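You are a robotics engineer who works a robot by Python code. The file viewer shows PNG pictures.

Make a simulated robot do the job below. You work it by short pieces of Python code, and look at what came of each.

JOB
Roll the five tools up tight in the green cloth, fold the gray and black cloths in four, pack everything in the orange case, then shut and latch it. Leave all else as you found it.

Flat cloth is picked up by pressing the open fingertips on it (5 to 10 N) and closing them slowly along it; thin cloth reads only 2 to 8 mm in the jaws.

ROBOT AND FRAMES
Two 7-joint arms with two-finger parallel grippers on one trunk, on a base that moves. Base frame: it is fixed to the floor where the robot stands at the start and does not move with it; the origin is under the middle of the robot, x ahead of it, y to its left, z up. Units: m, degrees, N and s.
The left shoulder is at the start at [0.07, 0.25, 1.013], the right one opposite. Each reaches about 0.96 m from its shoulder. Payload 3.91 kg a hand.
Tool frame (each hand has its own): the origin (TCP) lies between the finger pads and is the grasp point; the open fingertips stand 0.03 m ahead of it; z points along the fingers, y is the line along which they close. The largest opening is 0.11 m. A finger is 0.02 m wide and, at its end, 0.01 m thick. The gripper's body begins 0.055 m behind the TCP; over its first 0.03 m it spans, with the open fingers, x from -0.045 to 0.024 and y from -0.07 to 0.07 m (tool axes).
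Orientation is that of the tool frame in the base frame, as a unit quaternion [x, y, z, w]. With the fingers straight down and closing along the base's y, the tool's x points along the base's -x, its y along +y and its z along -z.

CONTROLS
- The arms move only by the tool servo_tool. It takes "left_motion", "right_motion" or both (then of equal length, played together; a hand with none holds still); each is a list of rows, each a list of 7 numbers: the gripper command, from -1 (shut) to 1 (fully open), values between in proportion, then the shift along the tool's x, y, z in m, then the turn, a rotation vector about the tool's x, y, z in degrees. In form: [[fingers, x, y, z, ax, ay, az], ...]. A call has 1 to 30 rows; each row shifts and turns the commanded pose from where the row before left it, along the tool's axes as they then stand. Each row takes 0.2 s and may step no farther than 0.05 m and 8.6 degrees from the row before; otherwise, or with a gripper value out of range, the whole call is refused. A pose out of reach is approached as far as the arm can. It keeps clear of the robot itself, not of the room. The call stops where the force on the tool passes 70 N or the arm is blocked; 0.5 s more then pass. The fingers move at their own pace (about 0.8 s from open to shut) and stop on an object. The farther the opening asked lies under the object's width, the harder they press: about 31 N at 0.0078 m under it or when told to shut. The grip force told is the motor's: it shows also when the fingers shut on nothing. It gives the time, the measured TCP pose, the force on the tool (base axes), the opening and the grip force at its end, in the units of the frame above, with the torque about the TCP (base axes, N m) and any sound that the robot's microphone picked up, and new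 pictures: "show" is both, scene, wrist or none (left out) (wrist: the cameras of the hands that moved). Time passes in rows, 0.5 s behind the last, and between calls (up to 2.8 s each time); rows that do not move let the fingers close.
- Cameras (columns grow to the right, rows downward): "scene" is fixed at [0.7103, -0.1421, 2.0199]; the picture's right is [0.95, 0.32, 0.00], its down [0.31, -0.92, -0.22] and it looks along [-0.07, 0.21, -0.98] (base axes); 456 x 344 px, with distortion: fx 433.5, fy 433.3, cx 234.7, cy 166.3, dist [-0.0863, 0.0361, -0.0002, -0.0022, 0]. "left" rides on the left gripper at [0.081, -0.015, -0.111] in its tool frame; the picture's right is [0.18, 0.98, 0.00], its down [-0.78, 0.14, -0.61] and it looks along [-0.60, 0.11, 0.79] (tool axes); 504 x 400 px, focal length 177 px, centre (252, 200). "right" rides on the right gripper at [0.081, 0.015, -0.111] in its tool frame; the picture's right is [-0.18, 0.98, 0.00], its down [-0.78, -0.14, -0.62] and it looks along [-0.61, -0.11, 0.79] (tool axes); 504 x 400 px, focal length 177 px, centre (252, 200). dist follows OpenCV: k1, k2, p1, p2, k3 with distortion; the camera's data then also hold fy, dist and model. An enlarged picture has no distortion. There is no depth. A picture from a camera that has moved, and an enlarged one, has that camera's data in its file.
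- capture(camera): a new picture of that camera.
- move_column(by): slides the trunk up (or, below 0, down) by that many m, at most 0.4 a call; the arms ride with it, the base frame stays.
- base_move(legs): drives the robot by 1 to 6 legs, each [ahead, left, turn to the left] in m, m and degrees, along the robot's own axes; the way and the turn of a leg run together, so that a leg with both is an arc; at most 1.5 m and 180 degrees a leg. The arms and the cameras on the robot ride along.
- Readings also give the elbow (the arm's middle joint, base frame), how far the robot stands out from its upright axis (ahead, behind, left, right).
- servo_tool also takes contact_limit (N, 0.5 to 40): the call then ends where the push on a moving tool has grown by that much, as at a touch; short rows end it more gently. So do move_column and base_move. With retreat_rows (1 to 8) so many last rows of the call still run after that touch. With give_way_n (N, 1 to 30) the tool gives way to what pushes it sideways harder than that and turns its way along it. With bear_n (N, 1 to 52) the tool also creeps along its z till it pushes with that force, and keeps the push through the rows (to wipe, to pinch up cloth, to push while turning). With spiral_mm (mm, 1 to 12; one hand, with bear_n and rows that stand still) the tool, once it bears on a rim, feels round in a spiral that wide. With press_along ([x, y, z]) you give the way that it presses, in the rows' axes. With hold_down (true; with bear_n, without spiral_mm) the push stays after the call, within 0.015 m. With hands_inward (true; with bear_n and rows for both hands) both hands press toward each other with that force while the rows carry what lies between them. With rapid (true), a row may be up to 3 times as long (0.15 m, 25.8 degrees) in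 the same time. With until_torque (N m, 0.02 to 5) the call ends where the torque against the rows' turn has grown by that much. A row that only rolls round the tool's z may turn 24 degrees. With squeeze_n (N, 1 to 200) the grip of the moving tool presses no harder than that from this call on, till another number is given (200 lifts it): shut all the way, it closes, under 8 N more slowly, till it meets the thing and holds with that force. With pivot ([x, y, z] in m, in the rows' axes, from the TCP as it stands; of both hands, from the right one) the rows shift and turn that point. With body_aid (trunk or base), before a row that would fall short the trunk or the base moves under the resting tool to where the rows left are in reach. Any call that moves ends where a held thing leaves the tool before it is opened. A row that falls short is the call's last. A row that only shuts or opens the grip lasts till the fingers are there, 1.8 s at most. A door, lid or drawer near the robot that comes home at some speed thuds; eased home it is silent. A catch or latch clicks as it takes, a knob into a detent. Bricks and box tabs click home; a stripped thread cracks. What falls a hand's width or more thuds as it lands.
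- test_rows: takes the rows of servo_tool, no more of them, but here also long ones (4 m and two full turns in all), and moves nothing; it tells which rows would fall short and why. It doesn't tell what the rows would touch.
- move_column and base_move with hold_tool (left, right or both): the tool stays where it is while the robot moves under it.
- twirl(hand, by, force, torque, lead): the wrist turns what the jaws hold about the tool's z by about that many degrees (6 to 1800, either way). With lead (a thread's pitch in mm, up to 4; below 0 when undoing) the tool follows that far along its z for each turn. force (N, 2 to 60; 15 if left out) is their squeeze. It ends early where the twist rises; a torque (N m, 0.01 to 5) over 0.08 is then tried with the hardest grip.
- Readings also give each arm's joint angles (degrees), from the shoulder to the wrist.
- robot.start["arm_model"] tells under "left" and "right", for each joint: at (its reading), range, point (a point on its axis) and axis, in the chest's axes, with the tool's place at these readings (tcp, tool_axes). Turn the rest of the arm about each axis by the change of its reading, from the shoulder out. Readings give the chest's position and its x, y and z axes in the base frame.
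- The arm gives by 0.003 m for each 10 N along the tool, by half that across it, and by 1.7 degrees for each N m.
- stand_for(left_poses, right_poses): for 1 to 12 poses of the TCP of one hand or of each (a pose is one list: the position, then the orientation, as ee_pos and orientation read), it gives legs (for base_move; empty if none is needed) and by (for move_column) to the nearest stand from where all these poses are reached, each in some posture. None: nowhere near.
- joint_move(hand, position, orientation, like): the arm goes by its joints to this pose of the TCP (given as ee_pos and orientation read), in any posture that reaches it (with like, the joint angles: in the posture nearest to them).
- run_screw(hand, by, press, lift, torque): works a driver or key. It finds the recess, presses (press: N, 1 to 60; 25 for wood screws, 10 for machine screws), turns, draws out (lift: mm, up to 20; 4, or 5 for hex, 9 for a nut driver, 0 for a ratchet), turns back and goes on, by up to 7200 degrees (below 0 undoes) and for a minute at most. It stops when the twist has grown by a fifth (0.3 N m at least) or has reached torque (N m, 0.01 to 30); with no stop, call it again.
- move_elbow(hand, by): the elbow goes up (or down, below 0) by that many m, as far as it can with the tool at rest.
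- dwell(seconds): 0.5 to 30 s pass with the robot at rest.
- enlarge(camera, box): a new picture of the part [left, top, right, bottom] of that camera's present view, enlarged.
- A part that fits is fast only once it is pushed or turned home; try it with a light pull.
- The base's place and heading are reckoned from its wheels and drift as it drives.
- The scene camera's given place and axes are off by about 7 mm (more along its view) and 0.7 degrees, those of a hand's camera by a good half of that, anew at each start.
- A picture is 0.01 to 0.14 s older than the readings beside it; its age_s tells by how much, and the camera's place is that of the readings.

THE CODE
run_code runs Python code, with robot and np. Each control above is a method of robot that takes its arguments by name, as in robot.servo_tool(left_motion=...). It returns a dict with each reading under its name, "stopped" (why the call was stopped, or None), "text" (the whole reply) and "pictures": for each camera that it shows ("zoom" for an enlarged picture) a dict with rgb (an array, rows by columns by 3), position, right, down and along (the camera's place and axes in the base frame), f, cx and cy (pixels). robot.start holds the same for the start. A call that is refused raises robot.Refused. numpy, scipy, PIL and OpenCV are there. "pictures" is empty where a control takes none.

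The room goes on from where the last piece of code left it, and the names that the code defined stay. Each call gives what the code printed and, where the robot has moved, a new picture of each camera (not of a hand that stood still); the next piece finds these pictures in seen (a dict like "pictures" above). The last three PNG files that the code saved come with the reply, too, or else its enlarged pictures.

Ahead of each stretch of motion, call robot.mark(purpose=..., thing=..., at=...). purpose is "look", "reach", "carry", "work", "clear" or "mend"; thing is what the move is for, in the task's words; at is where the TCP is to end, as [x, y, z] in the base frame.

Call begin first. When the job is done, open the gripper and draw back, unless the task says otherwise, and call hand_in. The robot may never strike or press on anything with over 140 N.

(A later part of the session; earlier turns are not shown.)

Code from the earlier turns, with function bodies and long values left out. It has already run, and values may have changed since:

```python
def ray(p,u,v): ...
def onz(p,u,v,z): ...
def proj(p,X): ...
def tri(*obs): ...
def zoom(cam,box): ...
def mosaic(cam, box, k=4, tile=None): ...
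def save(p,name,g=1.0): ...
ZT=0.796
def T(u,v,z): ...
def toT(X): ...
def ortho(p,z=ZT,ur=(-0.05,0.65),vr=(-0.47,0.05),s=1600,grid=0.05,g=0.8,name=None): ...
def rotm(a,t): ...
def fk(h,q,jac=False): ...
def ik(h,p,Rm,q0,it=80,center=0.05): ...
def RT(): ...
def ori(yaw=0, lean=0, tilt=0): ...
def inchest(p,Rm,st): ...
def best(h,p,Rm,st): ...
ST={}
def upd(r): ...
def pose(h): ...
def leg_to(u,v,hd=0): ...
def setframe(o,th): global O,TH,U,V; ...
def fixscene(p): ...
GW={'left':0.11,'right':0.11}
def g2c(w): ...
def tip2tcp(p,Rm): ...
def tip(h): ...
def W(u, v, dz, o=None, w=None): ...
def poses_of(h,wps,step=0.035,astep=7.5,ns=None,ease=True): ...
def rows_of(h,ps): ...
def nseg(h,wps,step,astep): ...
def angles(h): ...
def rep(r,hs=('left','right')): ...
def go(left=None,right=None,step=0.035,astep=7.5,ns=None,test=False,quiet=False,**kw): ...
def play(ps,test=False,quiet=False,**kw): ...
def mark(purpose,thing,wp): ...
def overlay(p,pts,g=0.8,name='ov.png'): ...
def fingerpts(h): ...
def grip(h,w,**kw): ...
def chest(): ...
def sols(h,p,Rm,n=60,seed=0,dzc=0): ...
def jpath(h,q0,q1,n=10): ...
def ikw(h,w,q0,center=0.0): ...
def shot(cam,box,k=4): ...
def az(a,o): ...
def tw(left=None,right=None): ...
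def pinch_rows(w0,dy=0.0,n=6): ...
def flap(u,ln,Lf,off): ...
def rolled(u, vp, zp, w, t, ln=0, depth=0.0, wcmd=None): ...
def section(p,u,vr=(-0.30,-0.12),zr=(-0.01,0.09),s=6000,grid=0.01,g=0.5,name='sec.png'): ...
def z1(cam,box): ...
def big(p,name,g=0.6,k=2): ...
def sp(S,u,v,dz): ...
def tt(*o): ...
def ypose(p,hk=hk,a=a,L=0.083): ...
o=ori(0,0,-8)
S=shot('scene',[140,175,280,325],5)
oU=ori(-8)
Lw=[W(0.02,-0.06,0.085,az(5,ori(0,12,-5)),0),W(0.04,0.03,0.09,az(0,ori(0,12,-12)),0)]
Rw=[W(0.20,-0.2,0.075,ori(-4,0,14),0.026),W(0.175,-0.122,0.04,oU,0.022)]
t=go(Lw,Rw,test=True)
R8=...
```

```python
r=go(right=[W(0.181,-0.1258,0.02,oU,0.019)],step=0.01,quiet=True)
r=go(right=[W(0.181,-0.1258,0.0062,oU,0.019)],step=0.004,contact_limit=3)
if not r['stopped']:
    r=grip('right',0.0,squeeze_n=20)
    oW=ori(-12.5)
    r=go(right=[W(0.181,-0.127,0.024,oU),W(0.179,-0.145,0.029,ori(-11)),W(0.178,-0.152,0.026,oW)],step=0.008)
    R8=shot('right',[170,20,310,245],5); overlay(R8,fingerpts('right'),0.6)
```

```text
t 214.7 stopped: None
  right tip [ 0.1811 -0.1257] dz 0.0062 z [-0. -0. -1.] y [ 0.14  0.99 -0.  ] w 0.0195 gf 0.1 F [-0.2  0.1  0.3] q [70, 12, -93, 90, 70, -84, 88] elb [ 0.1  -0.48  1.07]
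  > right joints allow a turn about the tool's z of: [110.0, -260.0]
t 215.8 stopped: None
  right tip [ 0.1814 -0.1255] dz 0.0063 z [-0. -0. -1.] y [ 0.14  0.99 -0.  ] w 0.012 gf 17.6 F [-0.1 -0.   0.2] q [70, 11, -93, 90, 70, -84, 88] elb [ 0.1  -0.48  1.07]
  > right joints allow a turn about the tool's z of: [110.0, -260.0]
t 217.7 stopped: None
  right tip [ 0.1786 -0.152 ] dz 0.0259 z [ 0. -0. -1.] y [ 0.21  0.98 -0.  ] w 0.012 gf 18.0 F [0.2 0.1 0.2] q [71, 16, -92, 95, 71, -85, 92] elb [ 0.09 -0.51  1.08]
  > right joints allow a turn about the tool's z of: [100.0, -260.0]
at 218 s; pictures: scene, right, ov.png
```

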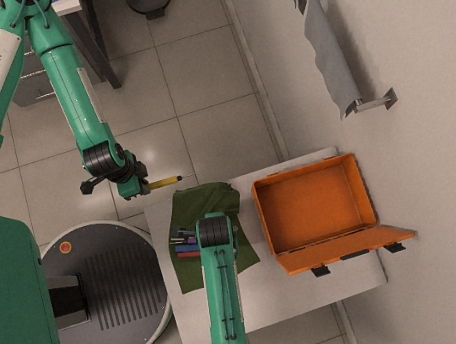

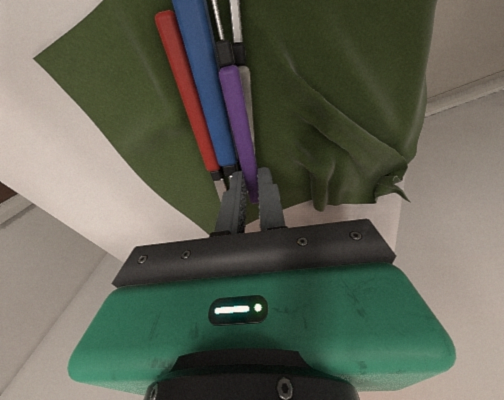

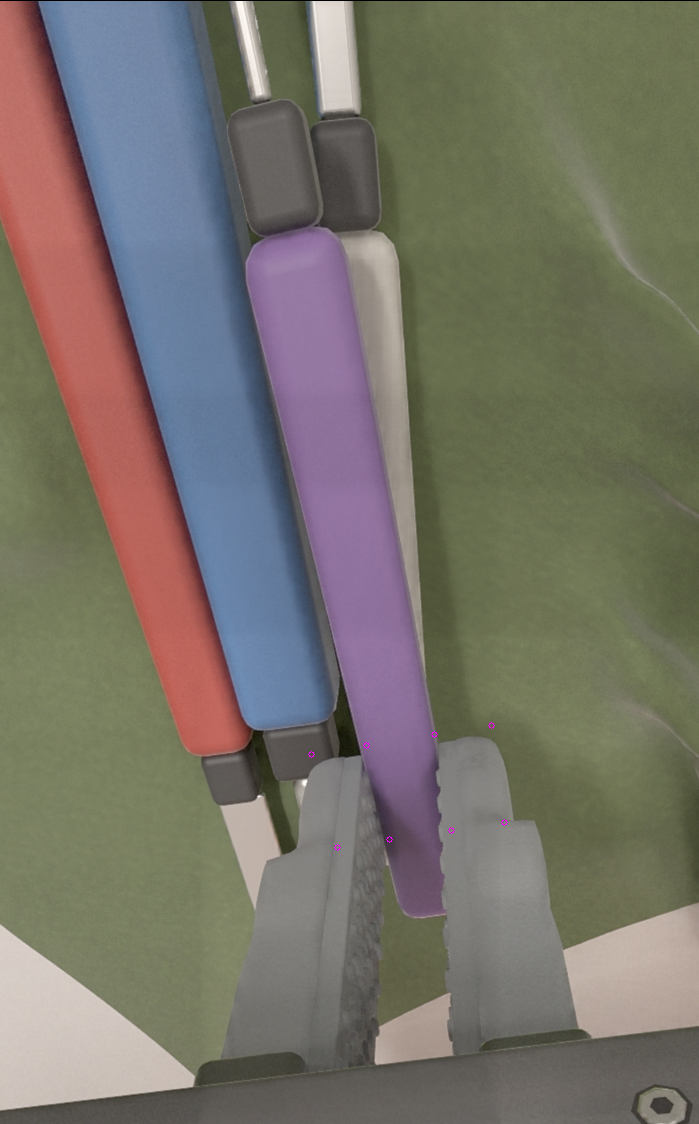

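```python
ortho(R8,z=ZT+0.011,name='o1.png',ur=(0.05,0.24),vr=(-0.21,-0.10),s=5000,grid=0.01,g=0.6)
ortho(R8,z=ZT+0.031,name='o2.png',ur=(0.05,0.24),vr=(-0.21,-0.10),s=5000,grid=0.01,g=0.6)
```

```text
at 218 s; pictures: o1.png, o2.png
```

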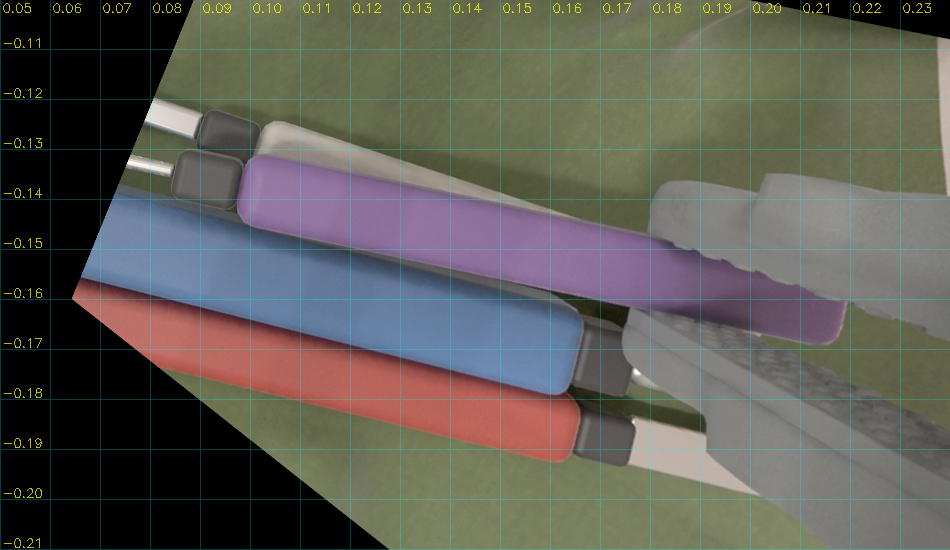

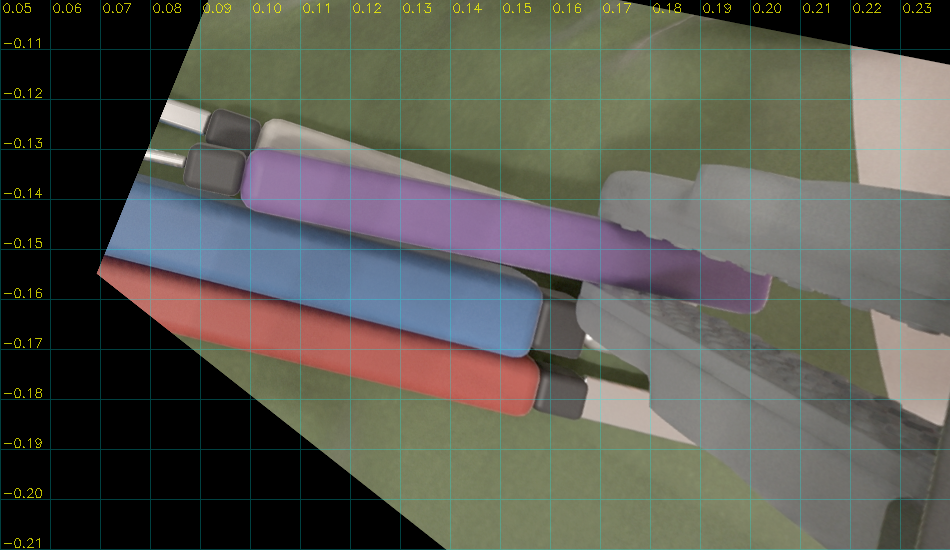

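```python
oW=ori(-14)
r=go(right=[W(0.179,-0.1525,0.023,oW),W(0.179,-0.1525,0.0165,oW)],step=0.002,contact_limit=1.2)
t0=tip('right')
r=go(right=[W(t0[0],t0[1],t0[2]-ZT+0.0006,oW,0)],quiet=True)
r=grip('right',0.021)
oG=ori(-13.5)
r=go(right=[W(0.178,-0.1525,0.038,oW,0.03),W(0.135,-0.1595,0.042,oG,0.066)],step=[0.01,0.012])
R8=shot('right',[150,20,350,245],5); overlay(R8,fingerpts('right'),0.6)
ortho(R8,z=ZT+0.011,name='o1.png',ur=(0.03,0.24),vr=(-0.22,-0.10),s=5000,grid=0.01,g=0.6)
```

```text
t 219.5 stopped: stopped in row 6 (right hand): the force on the tool changed by as much as was asked; the commanded pose now lies on the row's line, as far along as the tool got
  right tip [ 0.1789 -0.1521] dz 0.0191 z [-0.  0. -1.] y [0.24 0.97 0.  ] w 0.012 gf 17.9 F [0.  0.2 0.5] q [70, 16, -92, 94, 70, -84, 94] elb [ 0.09 -0.51  1.08]
  > right joints allow a turn about the tool's z of: [100.0, -270.0]
  > stopped in row 6 (right hand): the force on the tool changed by as much as was asked; the commanded pose now lies on the row's line, as far along as the tool got
t 220.4 stopped: None
  right tip [ 0.1792 -0.1534] dz 0.0190 z [-0.  0. -1.] y [0.24 0.97 0.  ] w 0.021 gf 0.0 F [ 0.1 -0.1  0.3] q [70, 16, -92, 94, 70, -84, 94] elb [ 0.09 -0.51  1.08]
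  > right joints allow a turn about the tool's z of: [100.0, -270.0]
t 222.1 stopped: None
  right tip [ 0.1349 -0.1593] dz 0.0425 z [ 0.01 -0.01 -1.  ] y [ 0.23  0.97 -0.  ] w 0.066 gf 0.1 F [0.1 0.  0.2] q [70, 18, -91, 104, 70, -88, 100] elb [ 0.09 -0.53  1.08]
  > right joints allow a turn about the tool's z of: [90.0, -270.0]
at 222 s; pictures: scene, right, ov.png, o1.png
```

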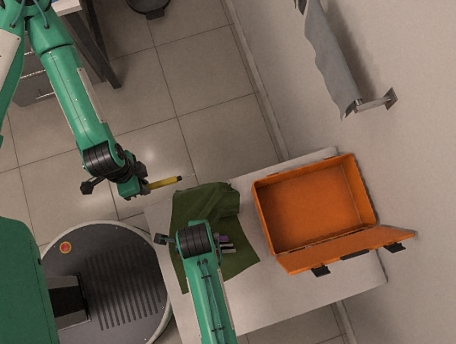

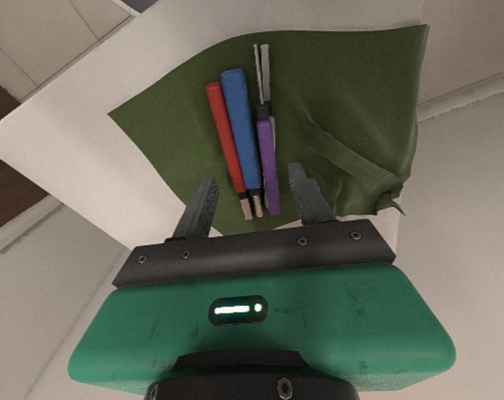

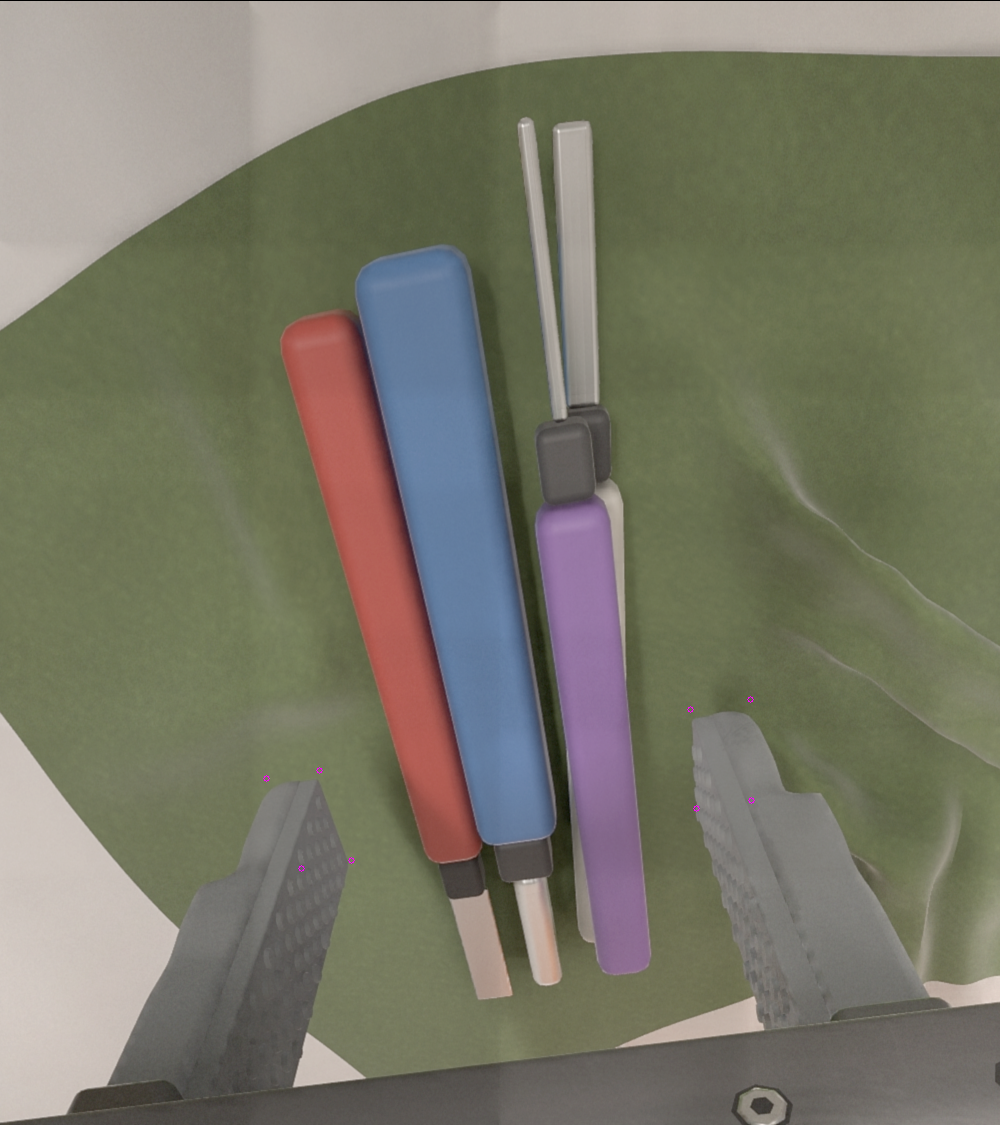

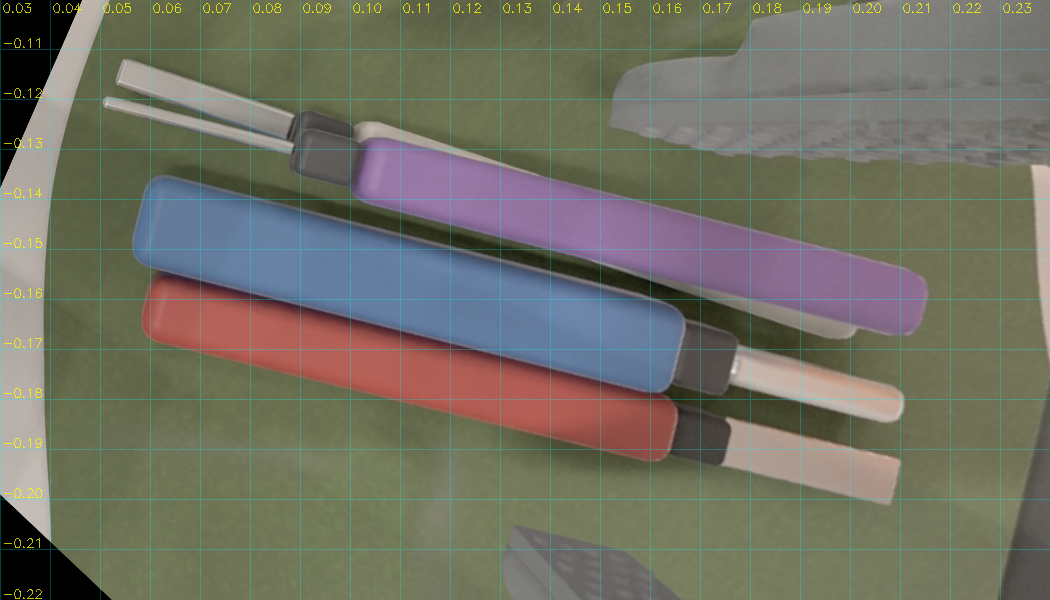

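```python
r=go(right=[W(0.132,-0.1602,0.02,oG,0.066),W(0.132,-0.1602,0.0062,oG,0.064)],step=[0.012,0.006],quiet=True)
r=go(right=[W(0.132,-0.1612,0.0062,oG,0.048)],ns=[3],quiet=True)
r=grip('right',0.0,squeeze_n=14)
if 0.039<ST['right_gripper_width']<0.046:
    oH=ori(4)
    r=go(right=[W(0.133,-0.16,0.0115,ori(-12),0),W(0.143,-0.1455,0.012,oH,0),W(0.143,-0.1455,0.0066,oH,0)],step=[0.004,0.005,0.003],astep=3.5)
    R8=shot('right',[150,20,350,245],5); overlay(R8,fingerpts('right'),0.6)
    ortho(R8,z=ZT+0.011,name='o1.png',ur=(0.02,0.27),vr=(-0.22,-0.08),s=4000,grid=0.02,g=0.6)
```

```text
t 229.6 stopped: None
  right tip [ 0.1316 -0.1612] dz 0.0066 z [ 0.  0. -1.] y [0.23 0.97 0.  ] w 0.0441 gf 11.6 F [ 0.  -0.1  0.1] q [68, 18, -94, 102, 67, -84, 99] elb [ 0.08 -0.53  1.07]
  > right joints allow a turn about the tool's z of: [100.0, -270.0]
t 232.3 stopped: None
  right tip [ 0.1428 -0.145 ] dz 0.0064 z [-0.  0. -1.] y [-0.07  1.    0.  ] w 0.0441 gf 11.7 F [0.1 0.2 0.3] q [69, 15, -95, 99, 69, -84, 81] elb [ 0.09 -0.51  1.07]
  > right joints allow a turn about the tool's z of: [110.0, -250.0]
at 243 s; pictures: scene, right, ov.png, o1.png
```

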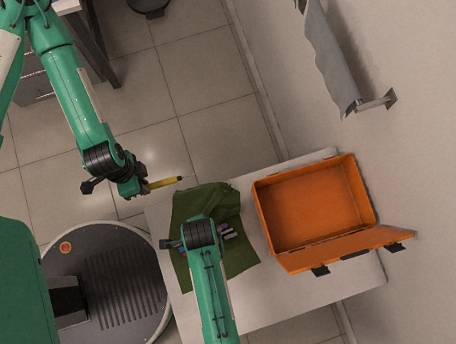

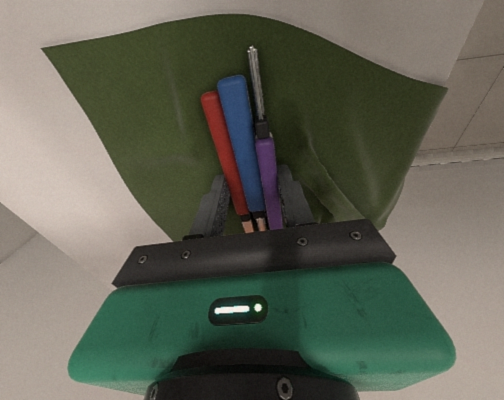

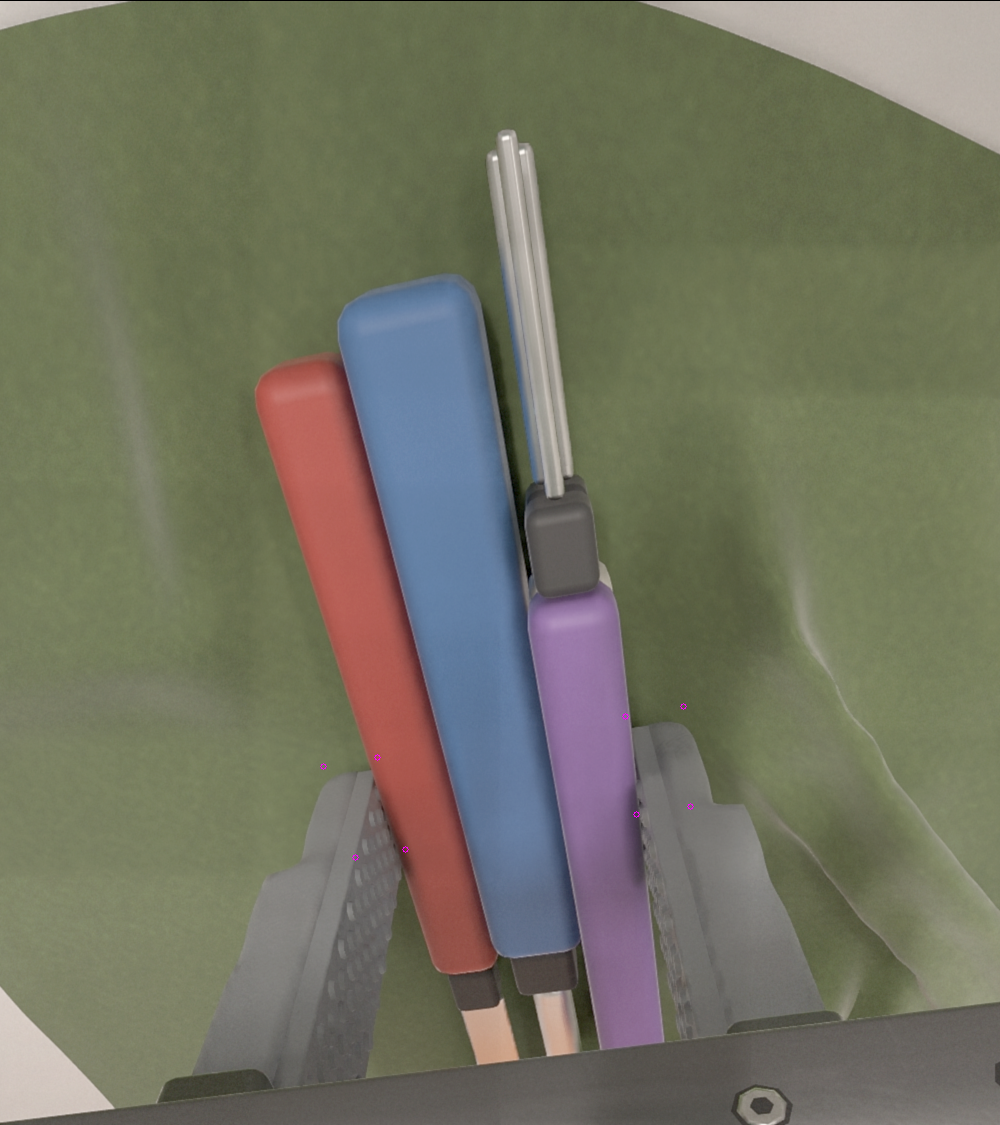

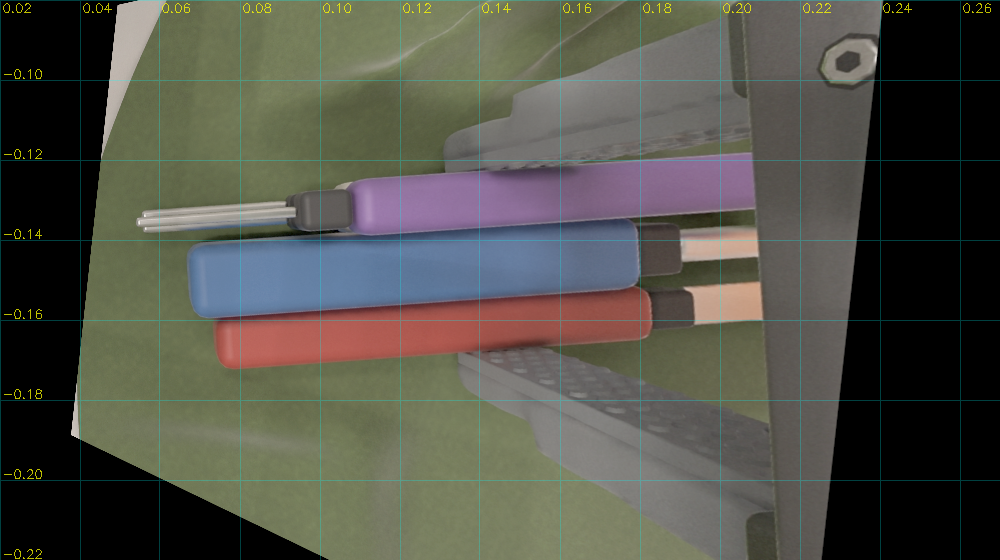

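```python
r=go(right=[W(0.143,-0.1455,0.0066,oH,0.056)],ns=[2],quiet=True)
oY=az(3.5,ori(0,12))
Rw=[W(0.143,-0.1455,0.045,oH,0.056),W(0.19,-0.22,0.06,ori(4,0,8),0.04),W(0.222,-0.26,0.055,ori(4,0,14),0.034),W(0.222,-0.262,0.05,ori(4,0,14),0.034)]
Lw=[W(0.042,0.02,0.09,ori(0,12,-11),0),W(0.06,-0.04,0.085,az(2,ori(0,12,-5)),0),W(0.085,-0.135,0.06,oY,0),W(0.088,-0.149,0.045,oY,0)]
t=go(Lw,Rw,step=[0.015,0.03,0.025,0.01],test=True)
if 'fall short' not in t['text']:
    mark('mend','yellow tool',W(0.088,-0.149,0.031,oY))
    r=go(Lw,Rw,step=[0.015,0.03,0.025,0.01])
    L8=z1('left',[190,110,320,235]); overlay(L8,fingerpts('left'),0.55); big(L8,'l.png',0.55)
    R8=z1('right',[230,0,400,200]); big(R8,'r.png')
    ortho(L8,z=ZT+0.0055+0.016,name='o1.png',ur=(0.03,0.2),vr=(-0.2,-0.1),s=5000,grid=0.01,g=0.55)
```

```text
15 rows: every row is in reach
t 254.2 stopped: None
  left tip [ 0.0881 -0.1501] dz 0.0452 z [ 0.21  0.01 -0.98] y [-0.06  1.   -0.  ] w 0.015 gf 20.9 F [-0.7 -0.1 -0.5] q [88, 19, -114, 121, -117, 75, -67] elb [0.11 0.19 1.19]
  right tip [ 0.2211 -0.2618] dz 0.0498 z [-0.    0.24 -0.97] y [-0.07  0.97  0.24] w 0.0333 gf 0.1 F [-0.1  0.1  0.2] q [70, 35, -86, 100, 79, -73, 60] elb [ 0.04 -0.64  1.1 ]
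  > left joints allow a turn about the tool's z of: [120.0, -270.0]
  > right joints allow a turn about the tool's z of: [110.0, -230.0]
at 254 s; pictures: scene, right, left, l.png, r.png, o1.png
```

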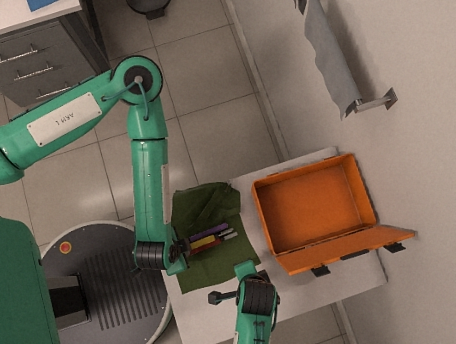

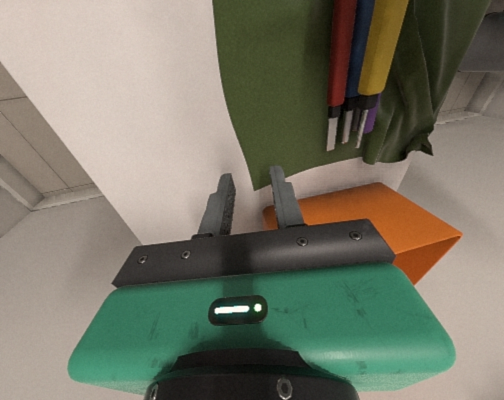

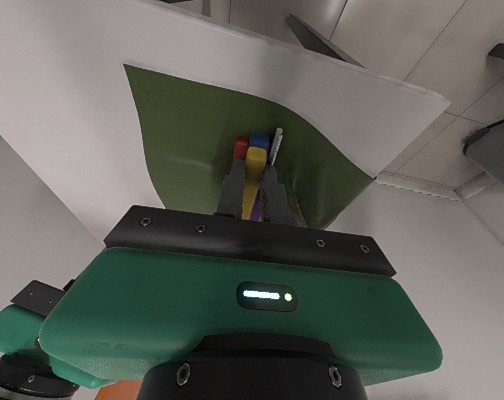

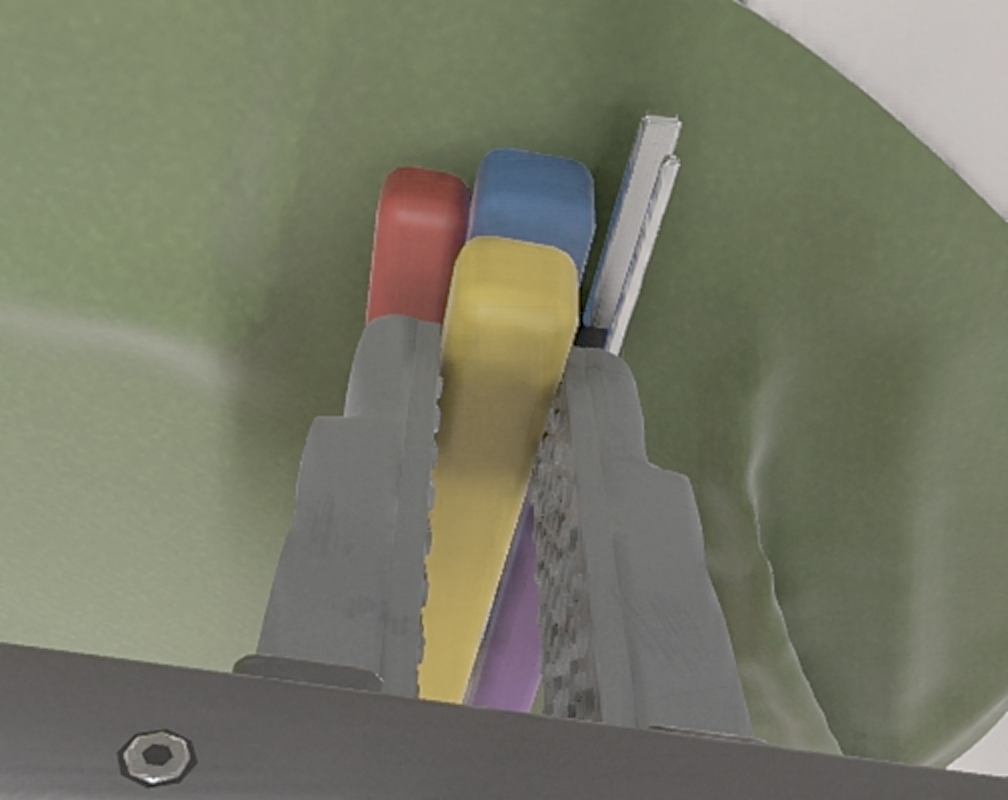

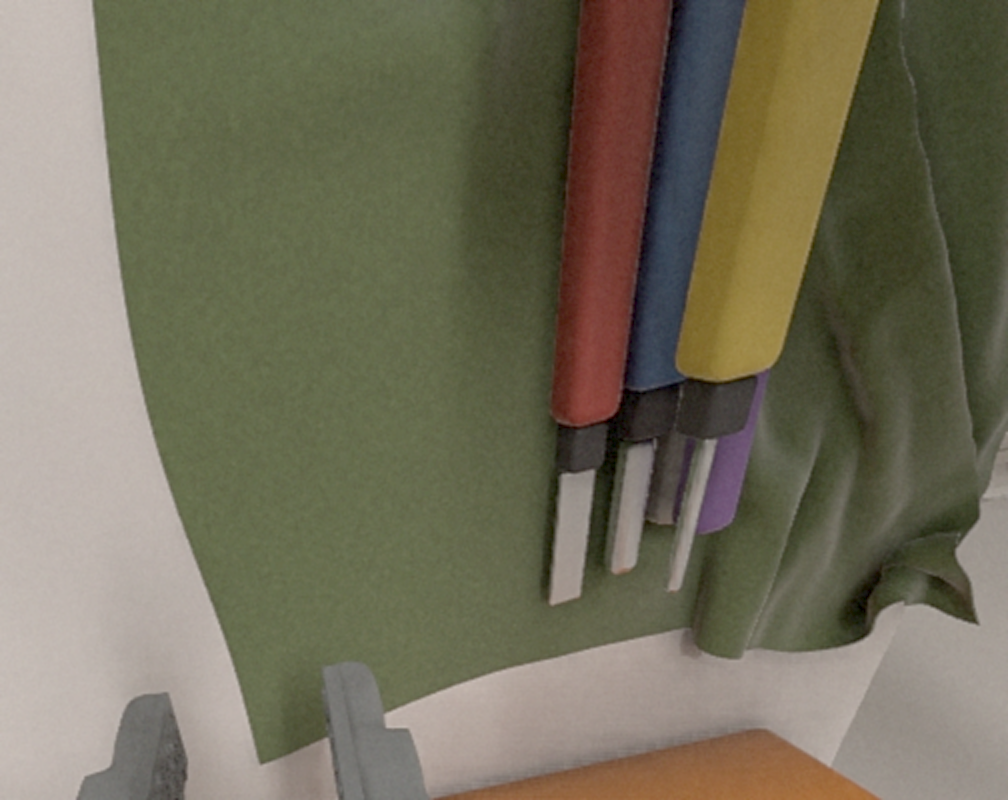

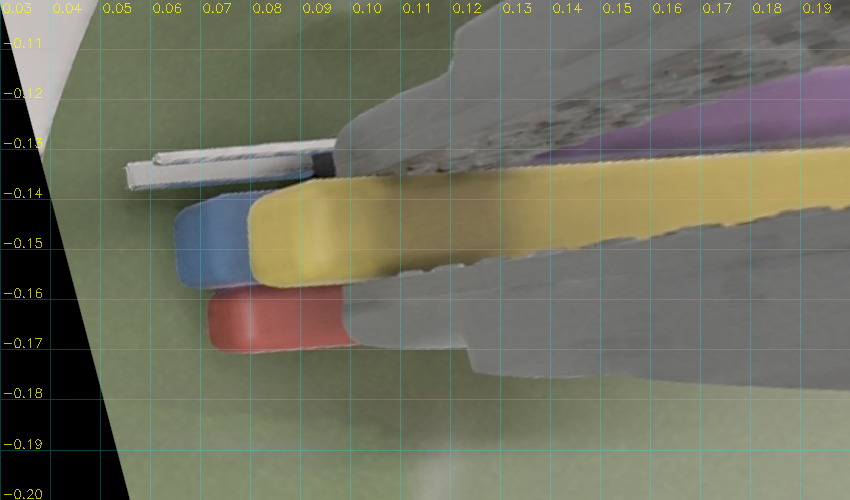

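```python
r=go(left=[W(0.088,-0.1487,0.037,oY,0)],step=0.005,quiet=True)
r=go(left=[W(0.088,-0.1487,0.026,oY,0)],step=0.002,contact_limit=1.3)
R8=z1('right',[280,0,400,170]); big(R8,'r.png')
```

```text
t 256.4 stopped: stopped in row 5 (left hand): the force on the tool changed by as much as was asked; the commanded pose now lies on the row's line, as far along as the tool got
  left tip [ 0.0879 -0.149 ] dz 0.0317 z [ 0.21  0.01 -0.98] y [-0.06  1.    0.  ] w 0.015 gf 20.8 F [-0.6 -0.3 -0.6] q [86, 18, -115, 120, -119, 74, -67] elb [0.11 0.18 1.18]
  > left joints allow a turn about the tool's z of: [120.0, -280.0]
  > stopped in row 5 (left hand): the force on the tool changed by as much as was asked; the commanded pose now lies on the row's line, as far along as the tool got
at 256 s; pictures: scene, left, r.png
```

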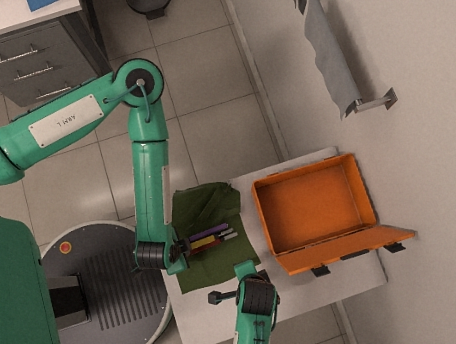

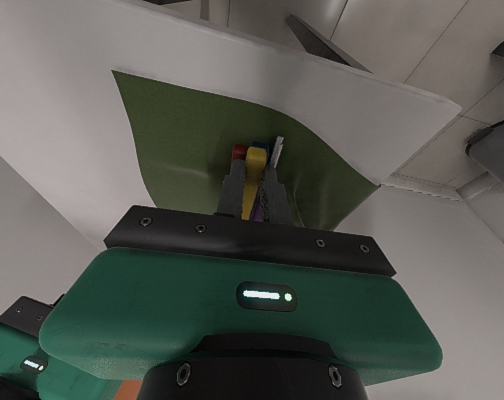

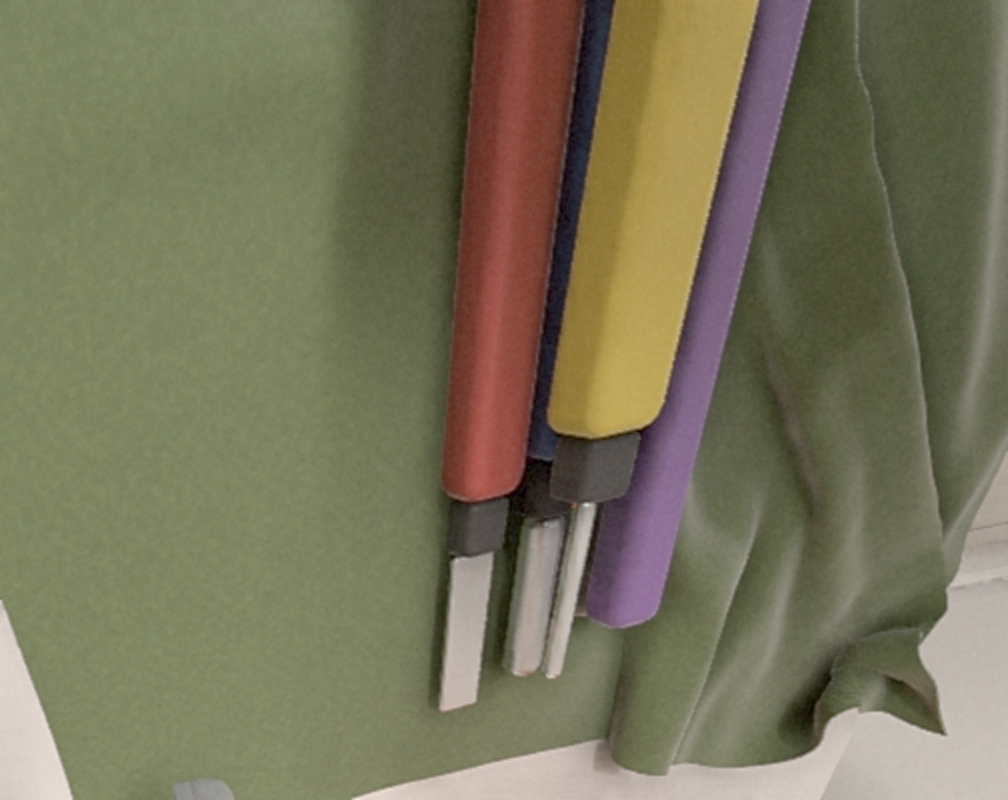

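```python
r=grip('left',0.023)
oN=az(4,ori(0,12)); oF=ori(4)
Lw=[W(0.086,-0.149,0.058,oY,0.028),W(0.08,-0.21,0.055,oN,0.034),W(0.078,-0.245,0.032,oN,0.034)]
Rw=[W(0.222,-0.255,0.045,ori(4,0,10),0.034),W(0.222,-0.245,0.04,ori(4,0,4),0.034),W(0.222,-0.236,0.028,oF,0.034)]
robot.mark(purpose='reach',thing='front edge of the green cloth',at=W(0.222,-0.236,0.0,oF)[0].tolist())
t=go(Lw,Rw,step=[0.012,0.03,0.02],test=True)
if 'fall short' not in t['text']:
    r=go(Lw,Rw,step=[0.012,0.03,0.02])
    R8=shot('right',[160,0,460,245],3); L8=shot('left',[160,60,460,245],3)
    ortho(R8,z=ZT+0.002,name='o1.png',ur=(0.1,0.3),vr=(-0.3,-0.08),s=3500,grid=0.02,g=0.6)
    ortho(L8,z=ZT+0.0075,name='o2.png',ur=(-0.0,0.2),vr=(-0.3,-0.08),s=3500,grid=0.02,g=0.55)
```

```text
t 257.1 stopped: None
  left tip [ 0.0879 -0.1491] dz 0.0321 z [ 0.2   0.02 -0.98] y [-0.06  1.    0.  ] w 0.0231 gf 0.1 F [-0.6 -0.2 -0.2] q [86, 18, -115, 120, -118, 74, -67] elb [0.11 0.18 1.18]
  > left joints allow a turn about the tool's z of: [120.0, -280.0]
9 rows: every row is in reach
t 259.8 stopped: None
  left tip [ 0.079  -0.2444] dz 0.0314 z [ 0.21  0.01 -0.98] y [-0.07  1.   -0.  ] w 0.0339 gf 0.0 F [-0.7 -0.3 -0.4] q [84, 5, -111, 110, -116, 77, -63] elb [0.13 0.09 1.16]
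  right tip [ 0.222  -0.2362] dz 0.0286 z [ 0.  0. -1.] y [-0.07  1.    0.  ] w 0.0333 gf 0.1 F [-0.   0.3  0.1] q [72, 25, -92, 95, 73, -82, 67] elb [ 0.08 -0.58  1.1 ]
  > left joints allow a turn about the tool's z of: [120.0, -270.0]
  > right joints allow a turn about the tool's z of: [110.0, -240.0]
at 260 s; pictures: scene, right, left, o1.png, o2.png
```

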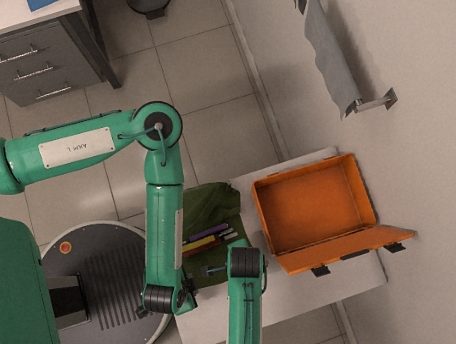

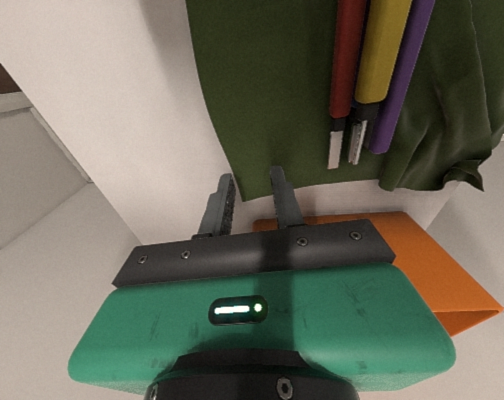

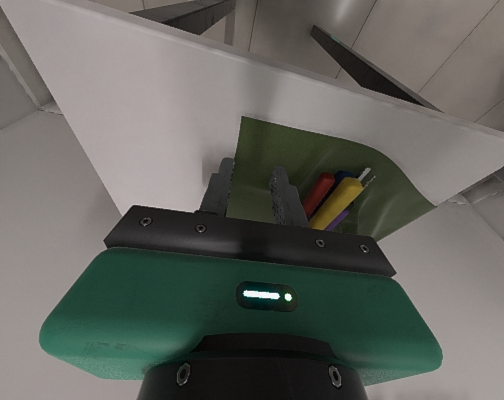

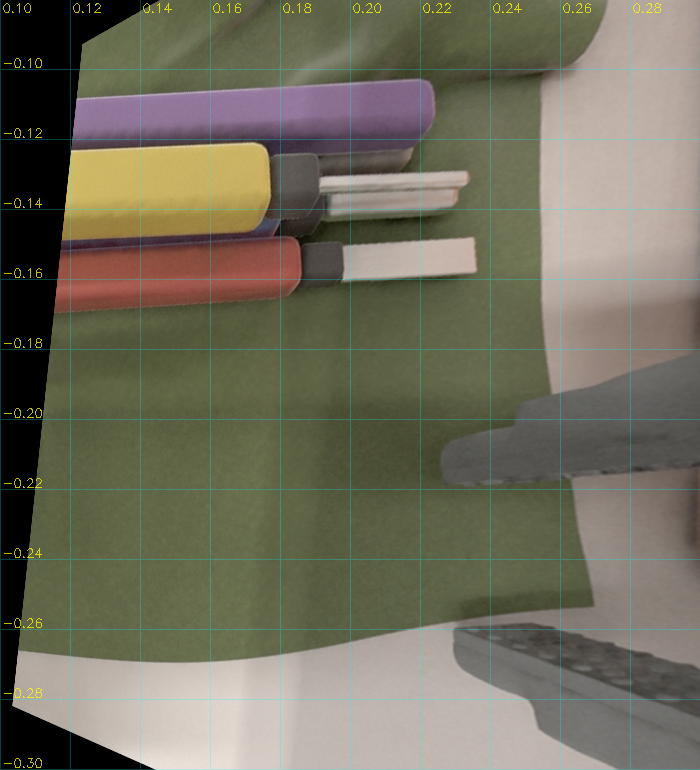

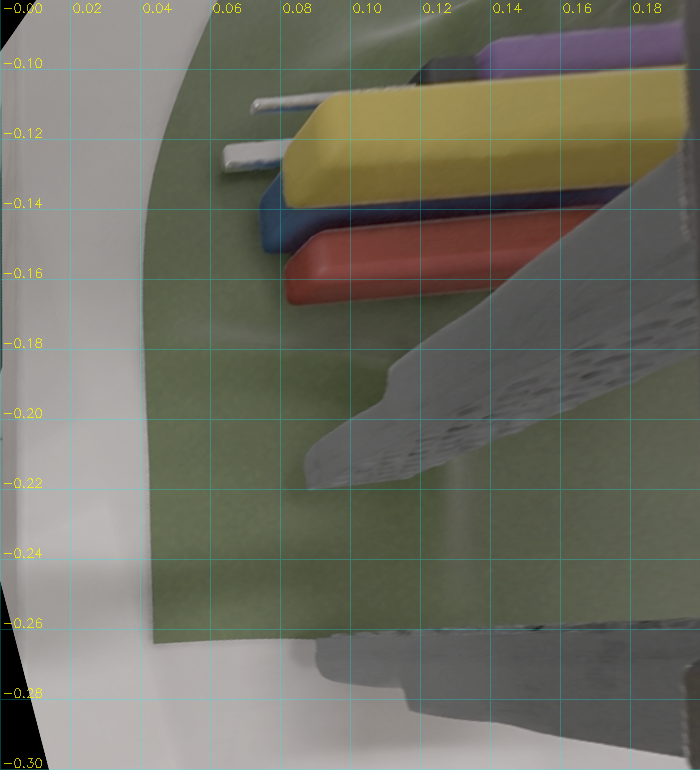

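```python
r=go([W(0.078,-0.2437,0.011,oN,0.03)],[W(0.222,-0.2405,0.004,oF,0.03)],step=0.009,quiet=True)
row=[g2c(0.03),0,0,0,0,0,0]
r=upd(robot.servo_tool(left_motion=[row]*3,right_motion=[row]*3,bear_n=6)); rep(r)
rows=pinch_rows(0.03,0.7,n=5)
r=upd(robot.servo_tool(left_motion=rows,right_motion=rows,bear_n=6,squeeze_n=20)); GW['left']=GW['right']=0; rep(r)
R8=z1('right',[160,0,400,235]); L8=z1('left',[180,90,360,235]); big(R8,'r.png',0.6); big(L8,'l.png',0.55)
```

```text
t 262.4 stopped: None
  left tip [ 0.0786 -0.2441] dz 0.0094 z [ 0.21  0.01 -0.98] y [-0.07  1.   -0.  ] w 0.0282 gf 1.0 F [-0.8 -0.3  6.7] q [82, 5, -113, 109, -118, 76, -64] elb [0.12 0.09 1.15]
  right tip [ 0.2218 -0.2401] dz 0.0012 z [-0. -0. -1.] y [-0.07  1.   -0.  ] w 0.0303 gf 0.6 F [-0.8 -0.6  6.8] q [70, 25, -92, 93, 71, -81, 66] elb [ 0.07 -0.57  1.09]
  > left joints allow a turn about the tool's z of: [120.0, -280.0]
  > right joints allow a turn about the tool's z of: [110.0, -240.0]
t 265.3 stopped: None
  left tip [ 0.0785 -0.2338] dz 0.0097 z [ 0.21  0.01 -0.98] y [-0.07  1.   -0.01] w 0.0018 gf 18.6 F [ 0.5 -1.5  6.1] q [82, 6, -113, 110, -118, 75, -63] elb [0.12 0.1  1.15]
  right tip [ 0.2213 -0.2301] dz 0.0010 z [-0.   -0.01 -1.  ] y [-0.07  1.   -0.  ] w 0.0018 gf 19.1 F [-0.8 -0.6  6.7] q [70, 23, -92, 92, 71, -81, 66] elb [ 0.08 -0.56  1.09]
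  > left joints allow a turn about the tool's z of: [120.0, -280.0]
  > right joints allow a turn about the tool's z of: [110.0, -240.0]
at 266 s; pictures: scene, right, left, r.png, l.png
```

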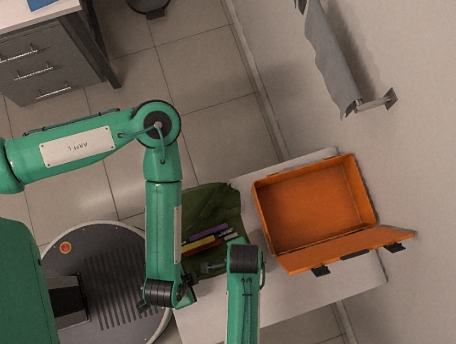

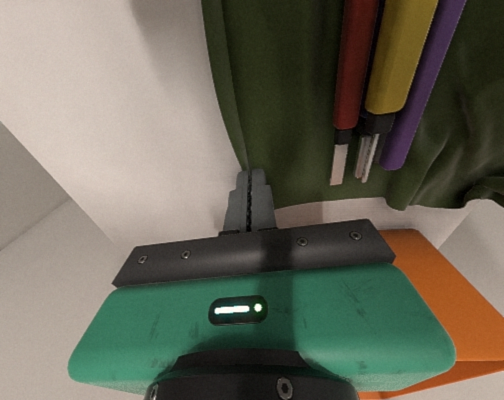

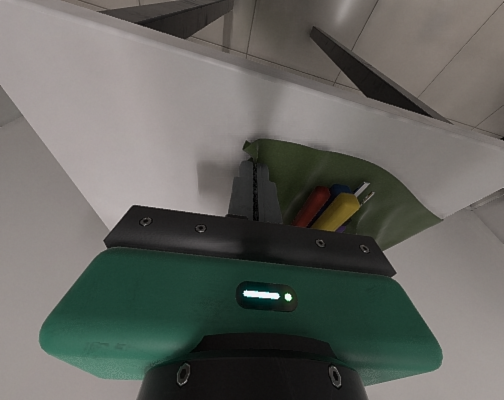

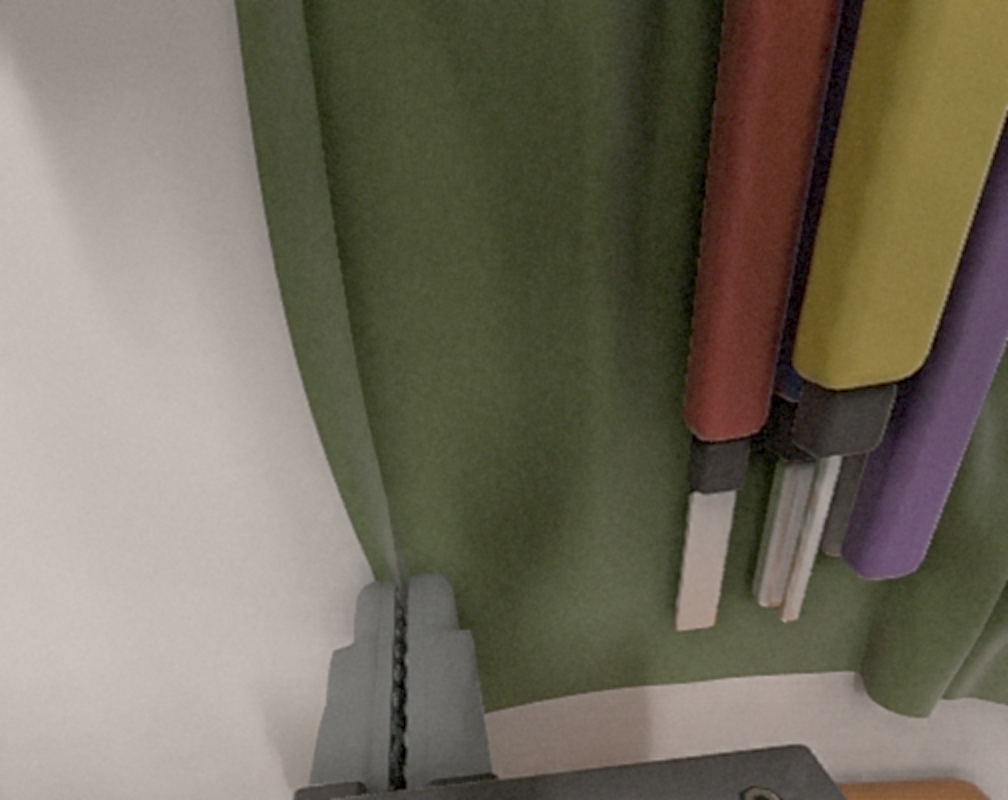

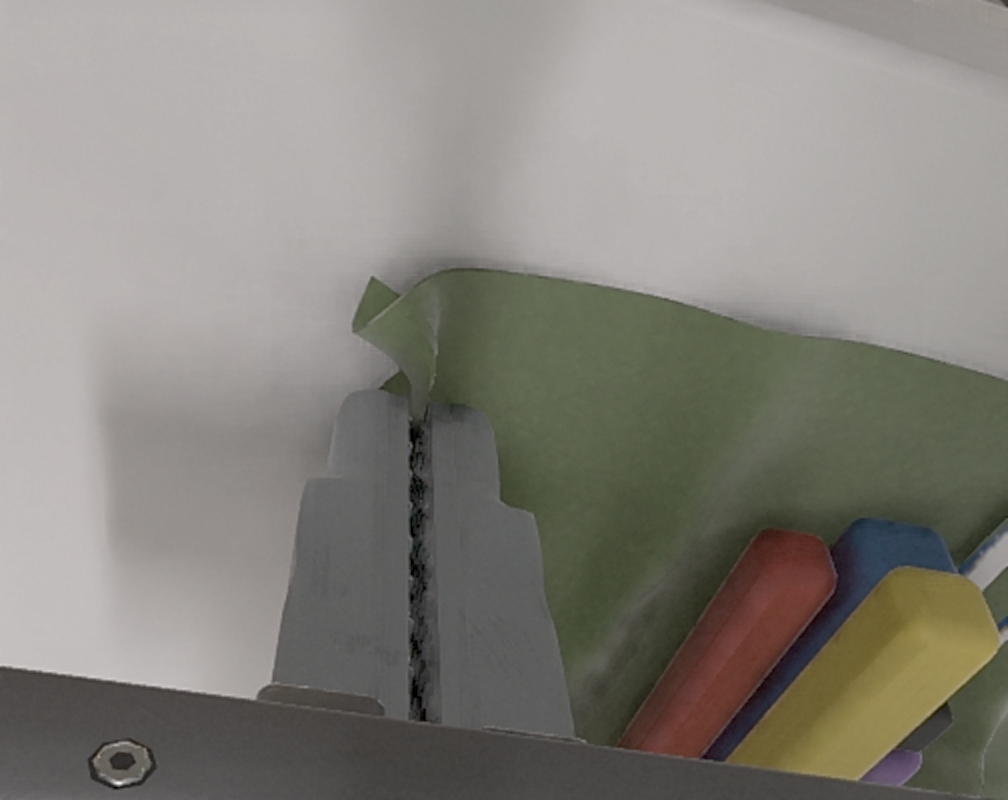

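```python
oN0=ori(0,12); oF0=ori(0)
Lw=[W(0.0785,-0.2345,0.014,oN,0),W(0.078,-0.245,0.014,oN,0),W(0.074,-0.31,0.014,oN0,0),W(0.074,-0.318,0.014,oN0,0)]
Rw=[W(0.2213,-0.231,0.006,oF,0),W(0.221,-0.242,0.006,oF,0),W(0.217,-0.316,0.006,oF0,0),W(0.217,-0.324,0.006,oF0,0)]
mark('mend','green cloth',Rw[-1])
t=go(Lw,Rw,ns=[2,3,9,3],test=True)
if 'fall short' not in t['text']:
    r=go(Lw,Rw,ns=[2,3,9,3])
    R8=shot('right',[200,0,504,245],3); L8=shot('left',[200,60,504,260],3)
    ortho(R8,z=ZT+0.002,name='o1.png',ur=(0.1,0.3),vr=(-0.36,-0.04),s=3000,grid=0.02,g=0.6)
    ortho(L8,z=ZT+0.0075,name='o2.png',ur=(-0.0,0.2),vr=(-0.36,-0.04),s=3000,grid=0.02,g=0.55)
    S=z1('scene',[150,180,280,310]); big(S,'s.png',0.6)
```

```text
17 rows: every row is in reach
t 269.8 stopped: None
  left tip [ 0.0734 -0.3182] dz 0.0110 z [ 0.21  0.   -0.98] y [0. 1. 0.] w 0.0018 gf 19.2 F [-0.2  0.  -0.2] q [81, -5, -111, 99, -115, 76, -68] elb [0.12 0.02 1.14]
  right tip [ 0.2166 -0.3246] dz 0.0033 z [ 0.  0. -1.] y [0. 1. 0.] w 0.0018 gf 18.9 F [-0.6  0.   0. ] q [70, 36, -92, 99, 71, -79, 65] elb [ 0.04 -0.64  1.1 ]
  > left joints allow a turn about the tool's z of: [110.0, -280.0]
  > right joints allow a turn about the tool's z of: [110.0, -240.0]
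at 270 s; pictures: scene, right, left, o1.png, o2.png, s.png
```

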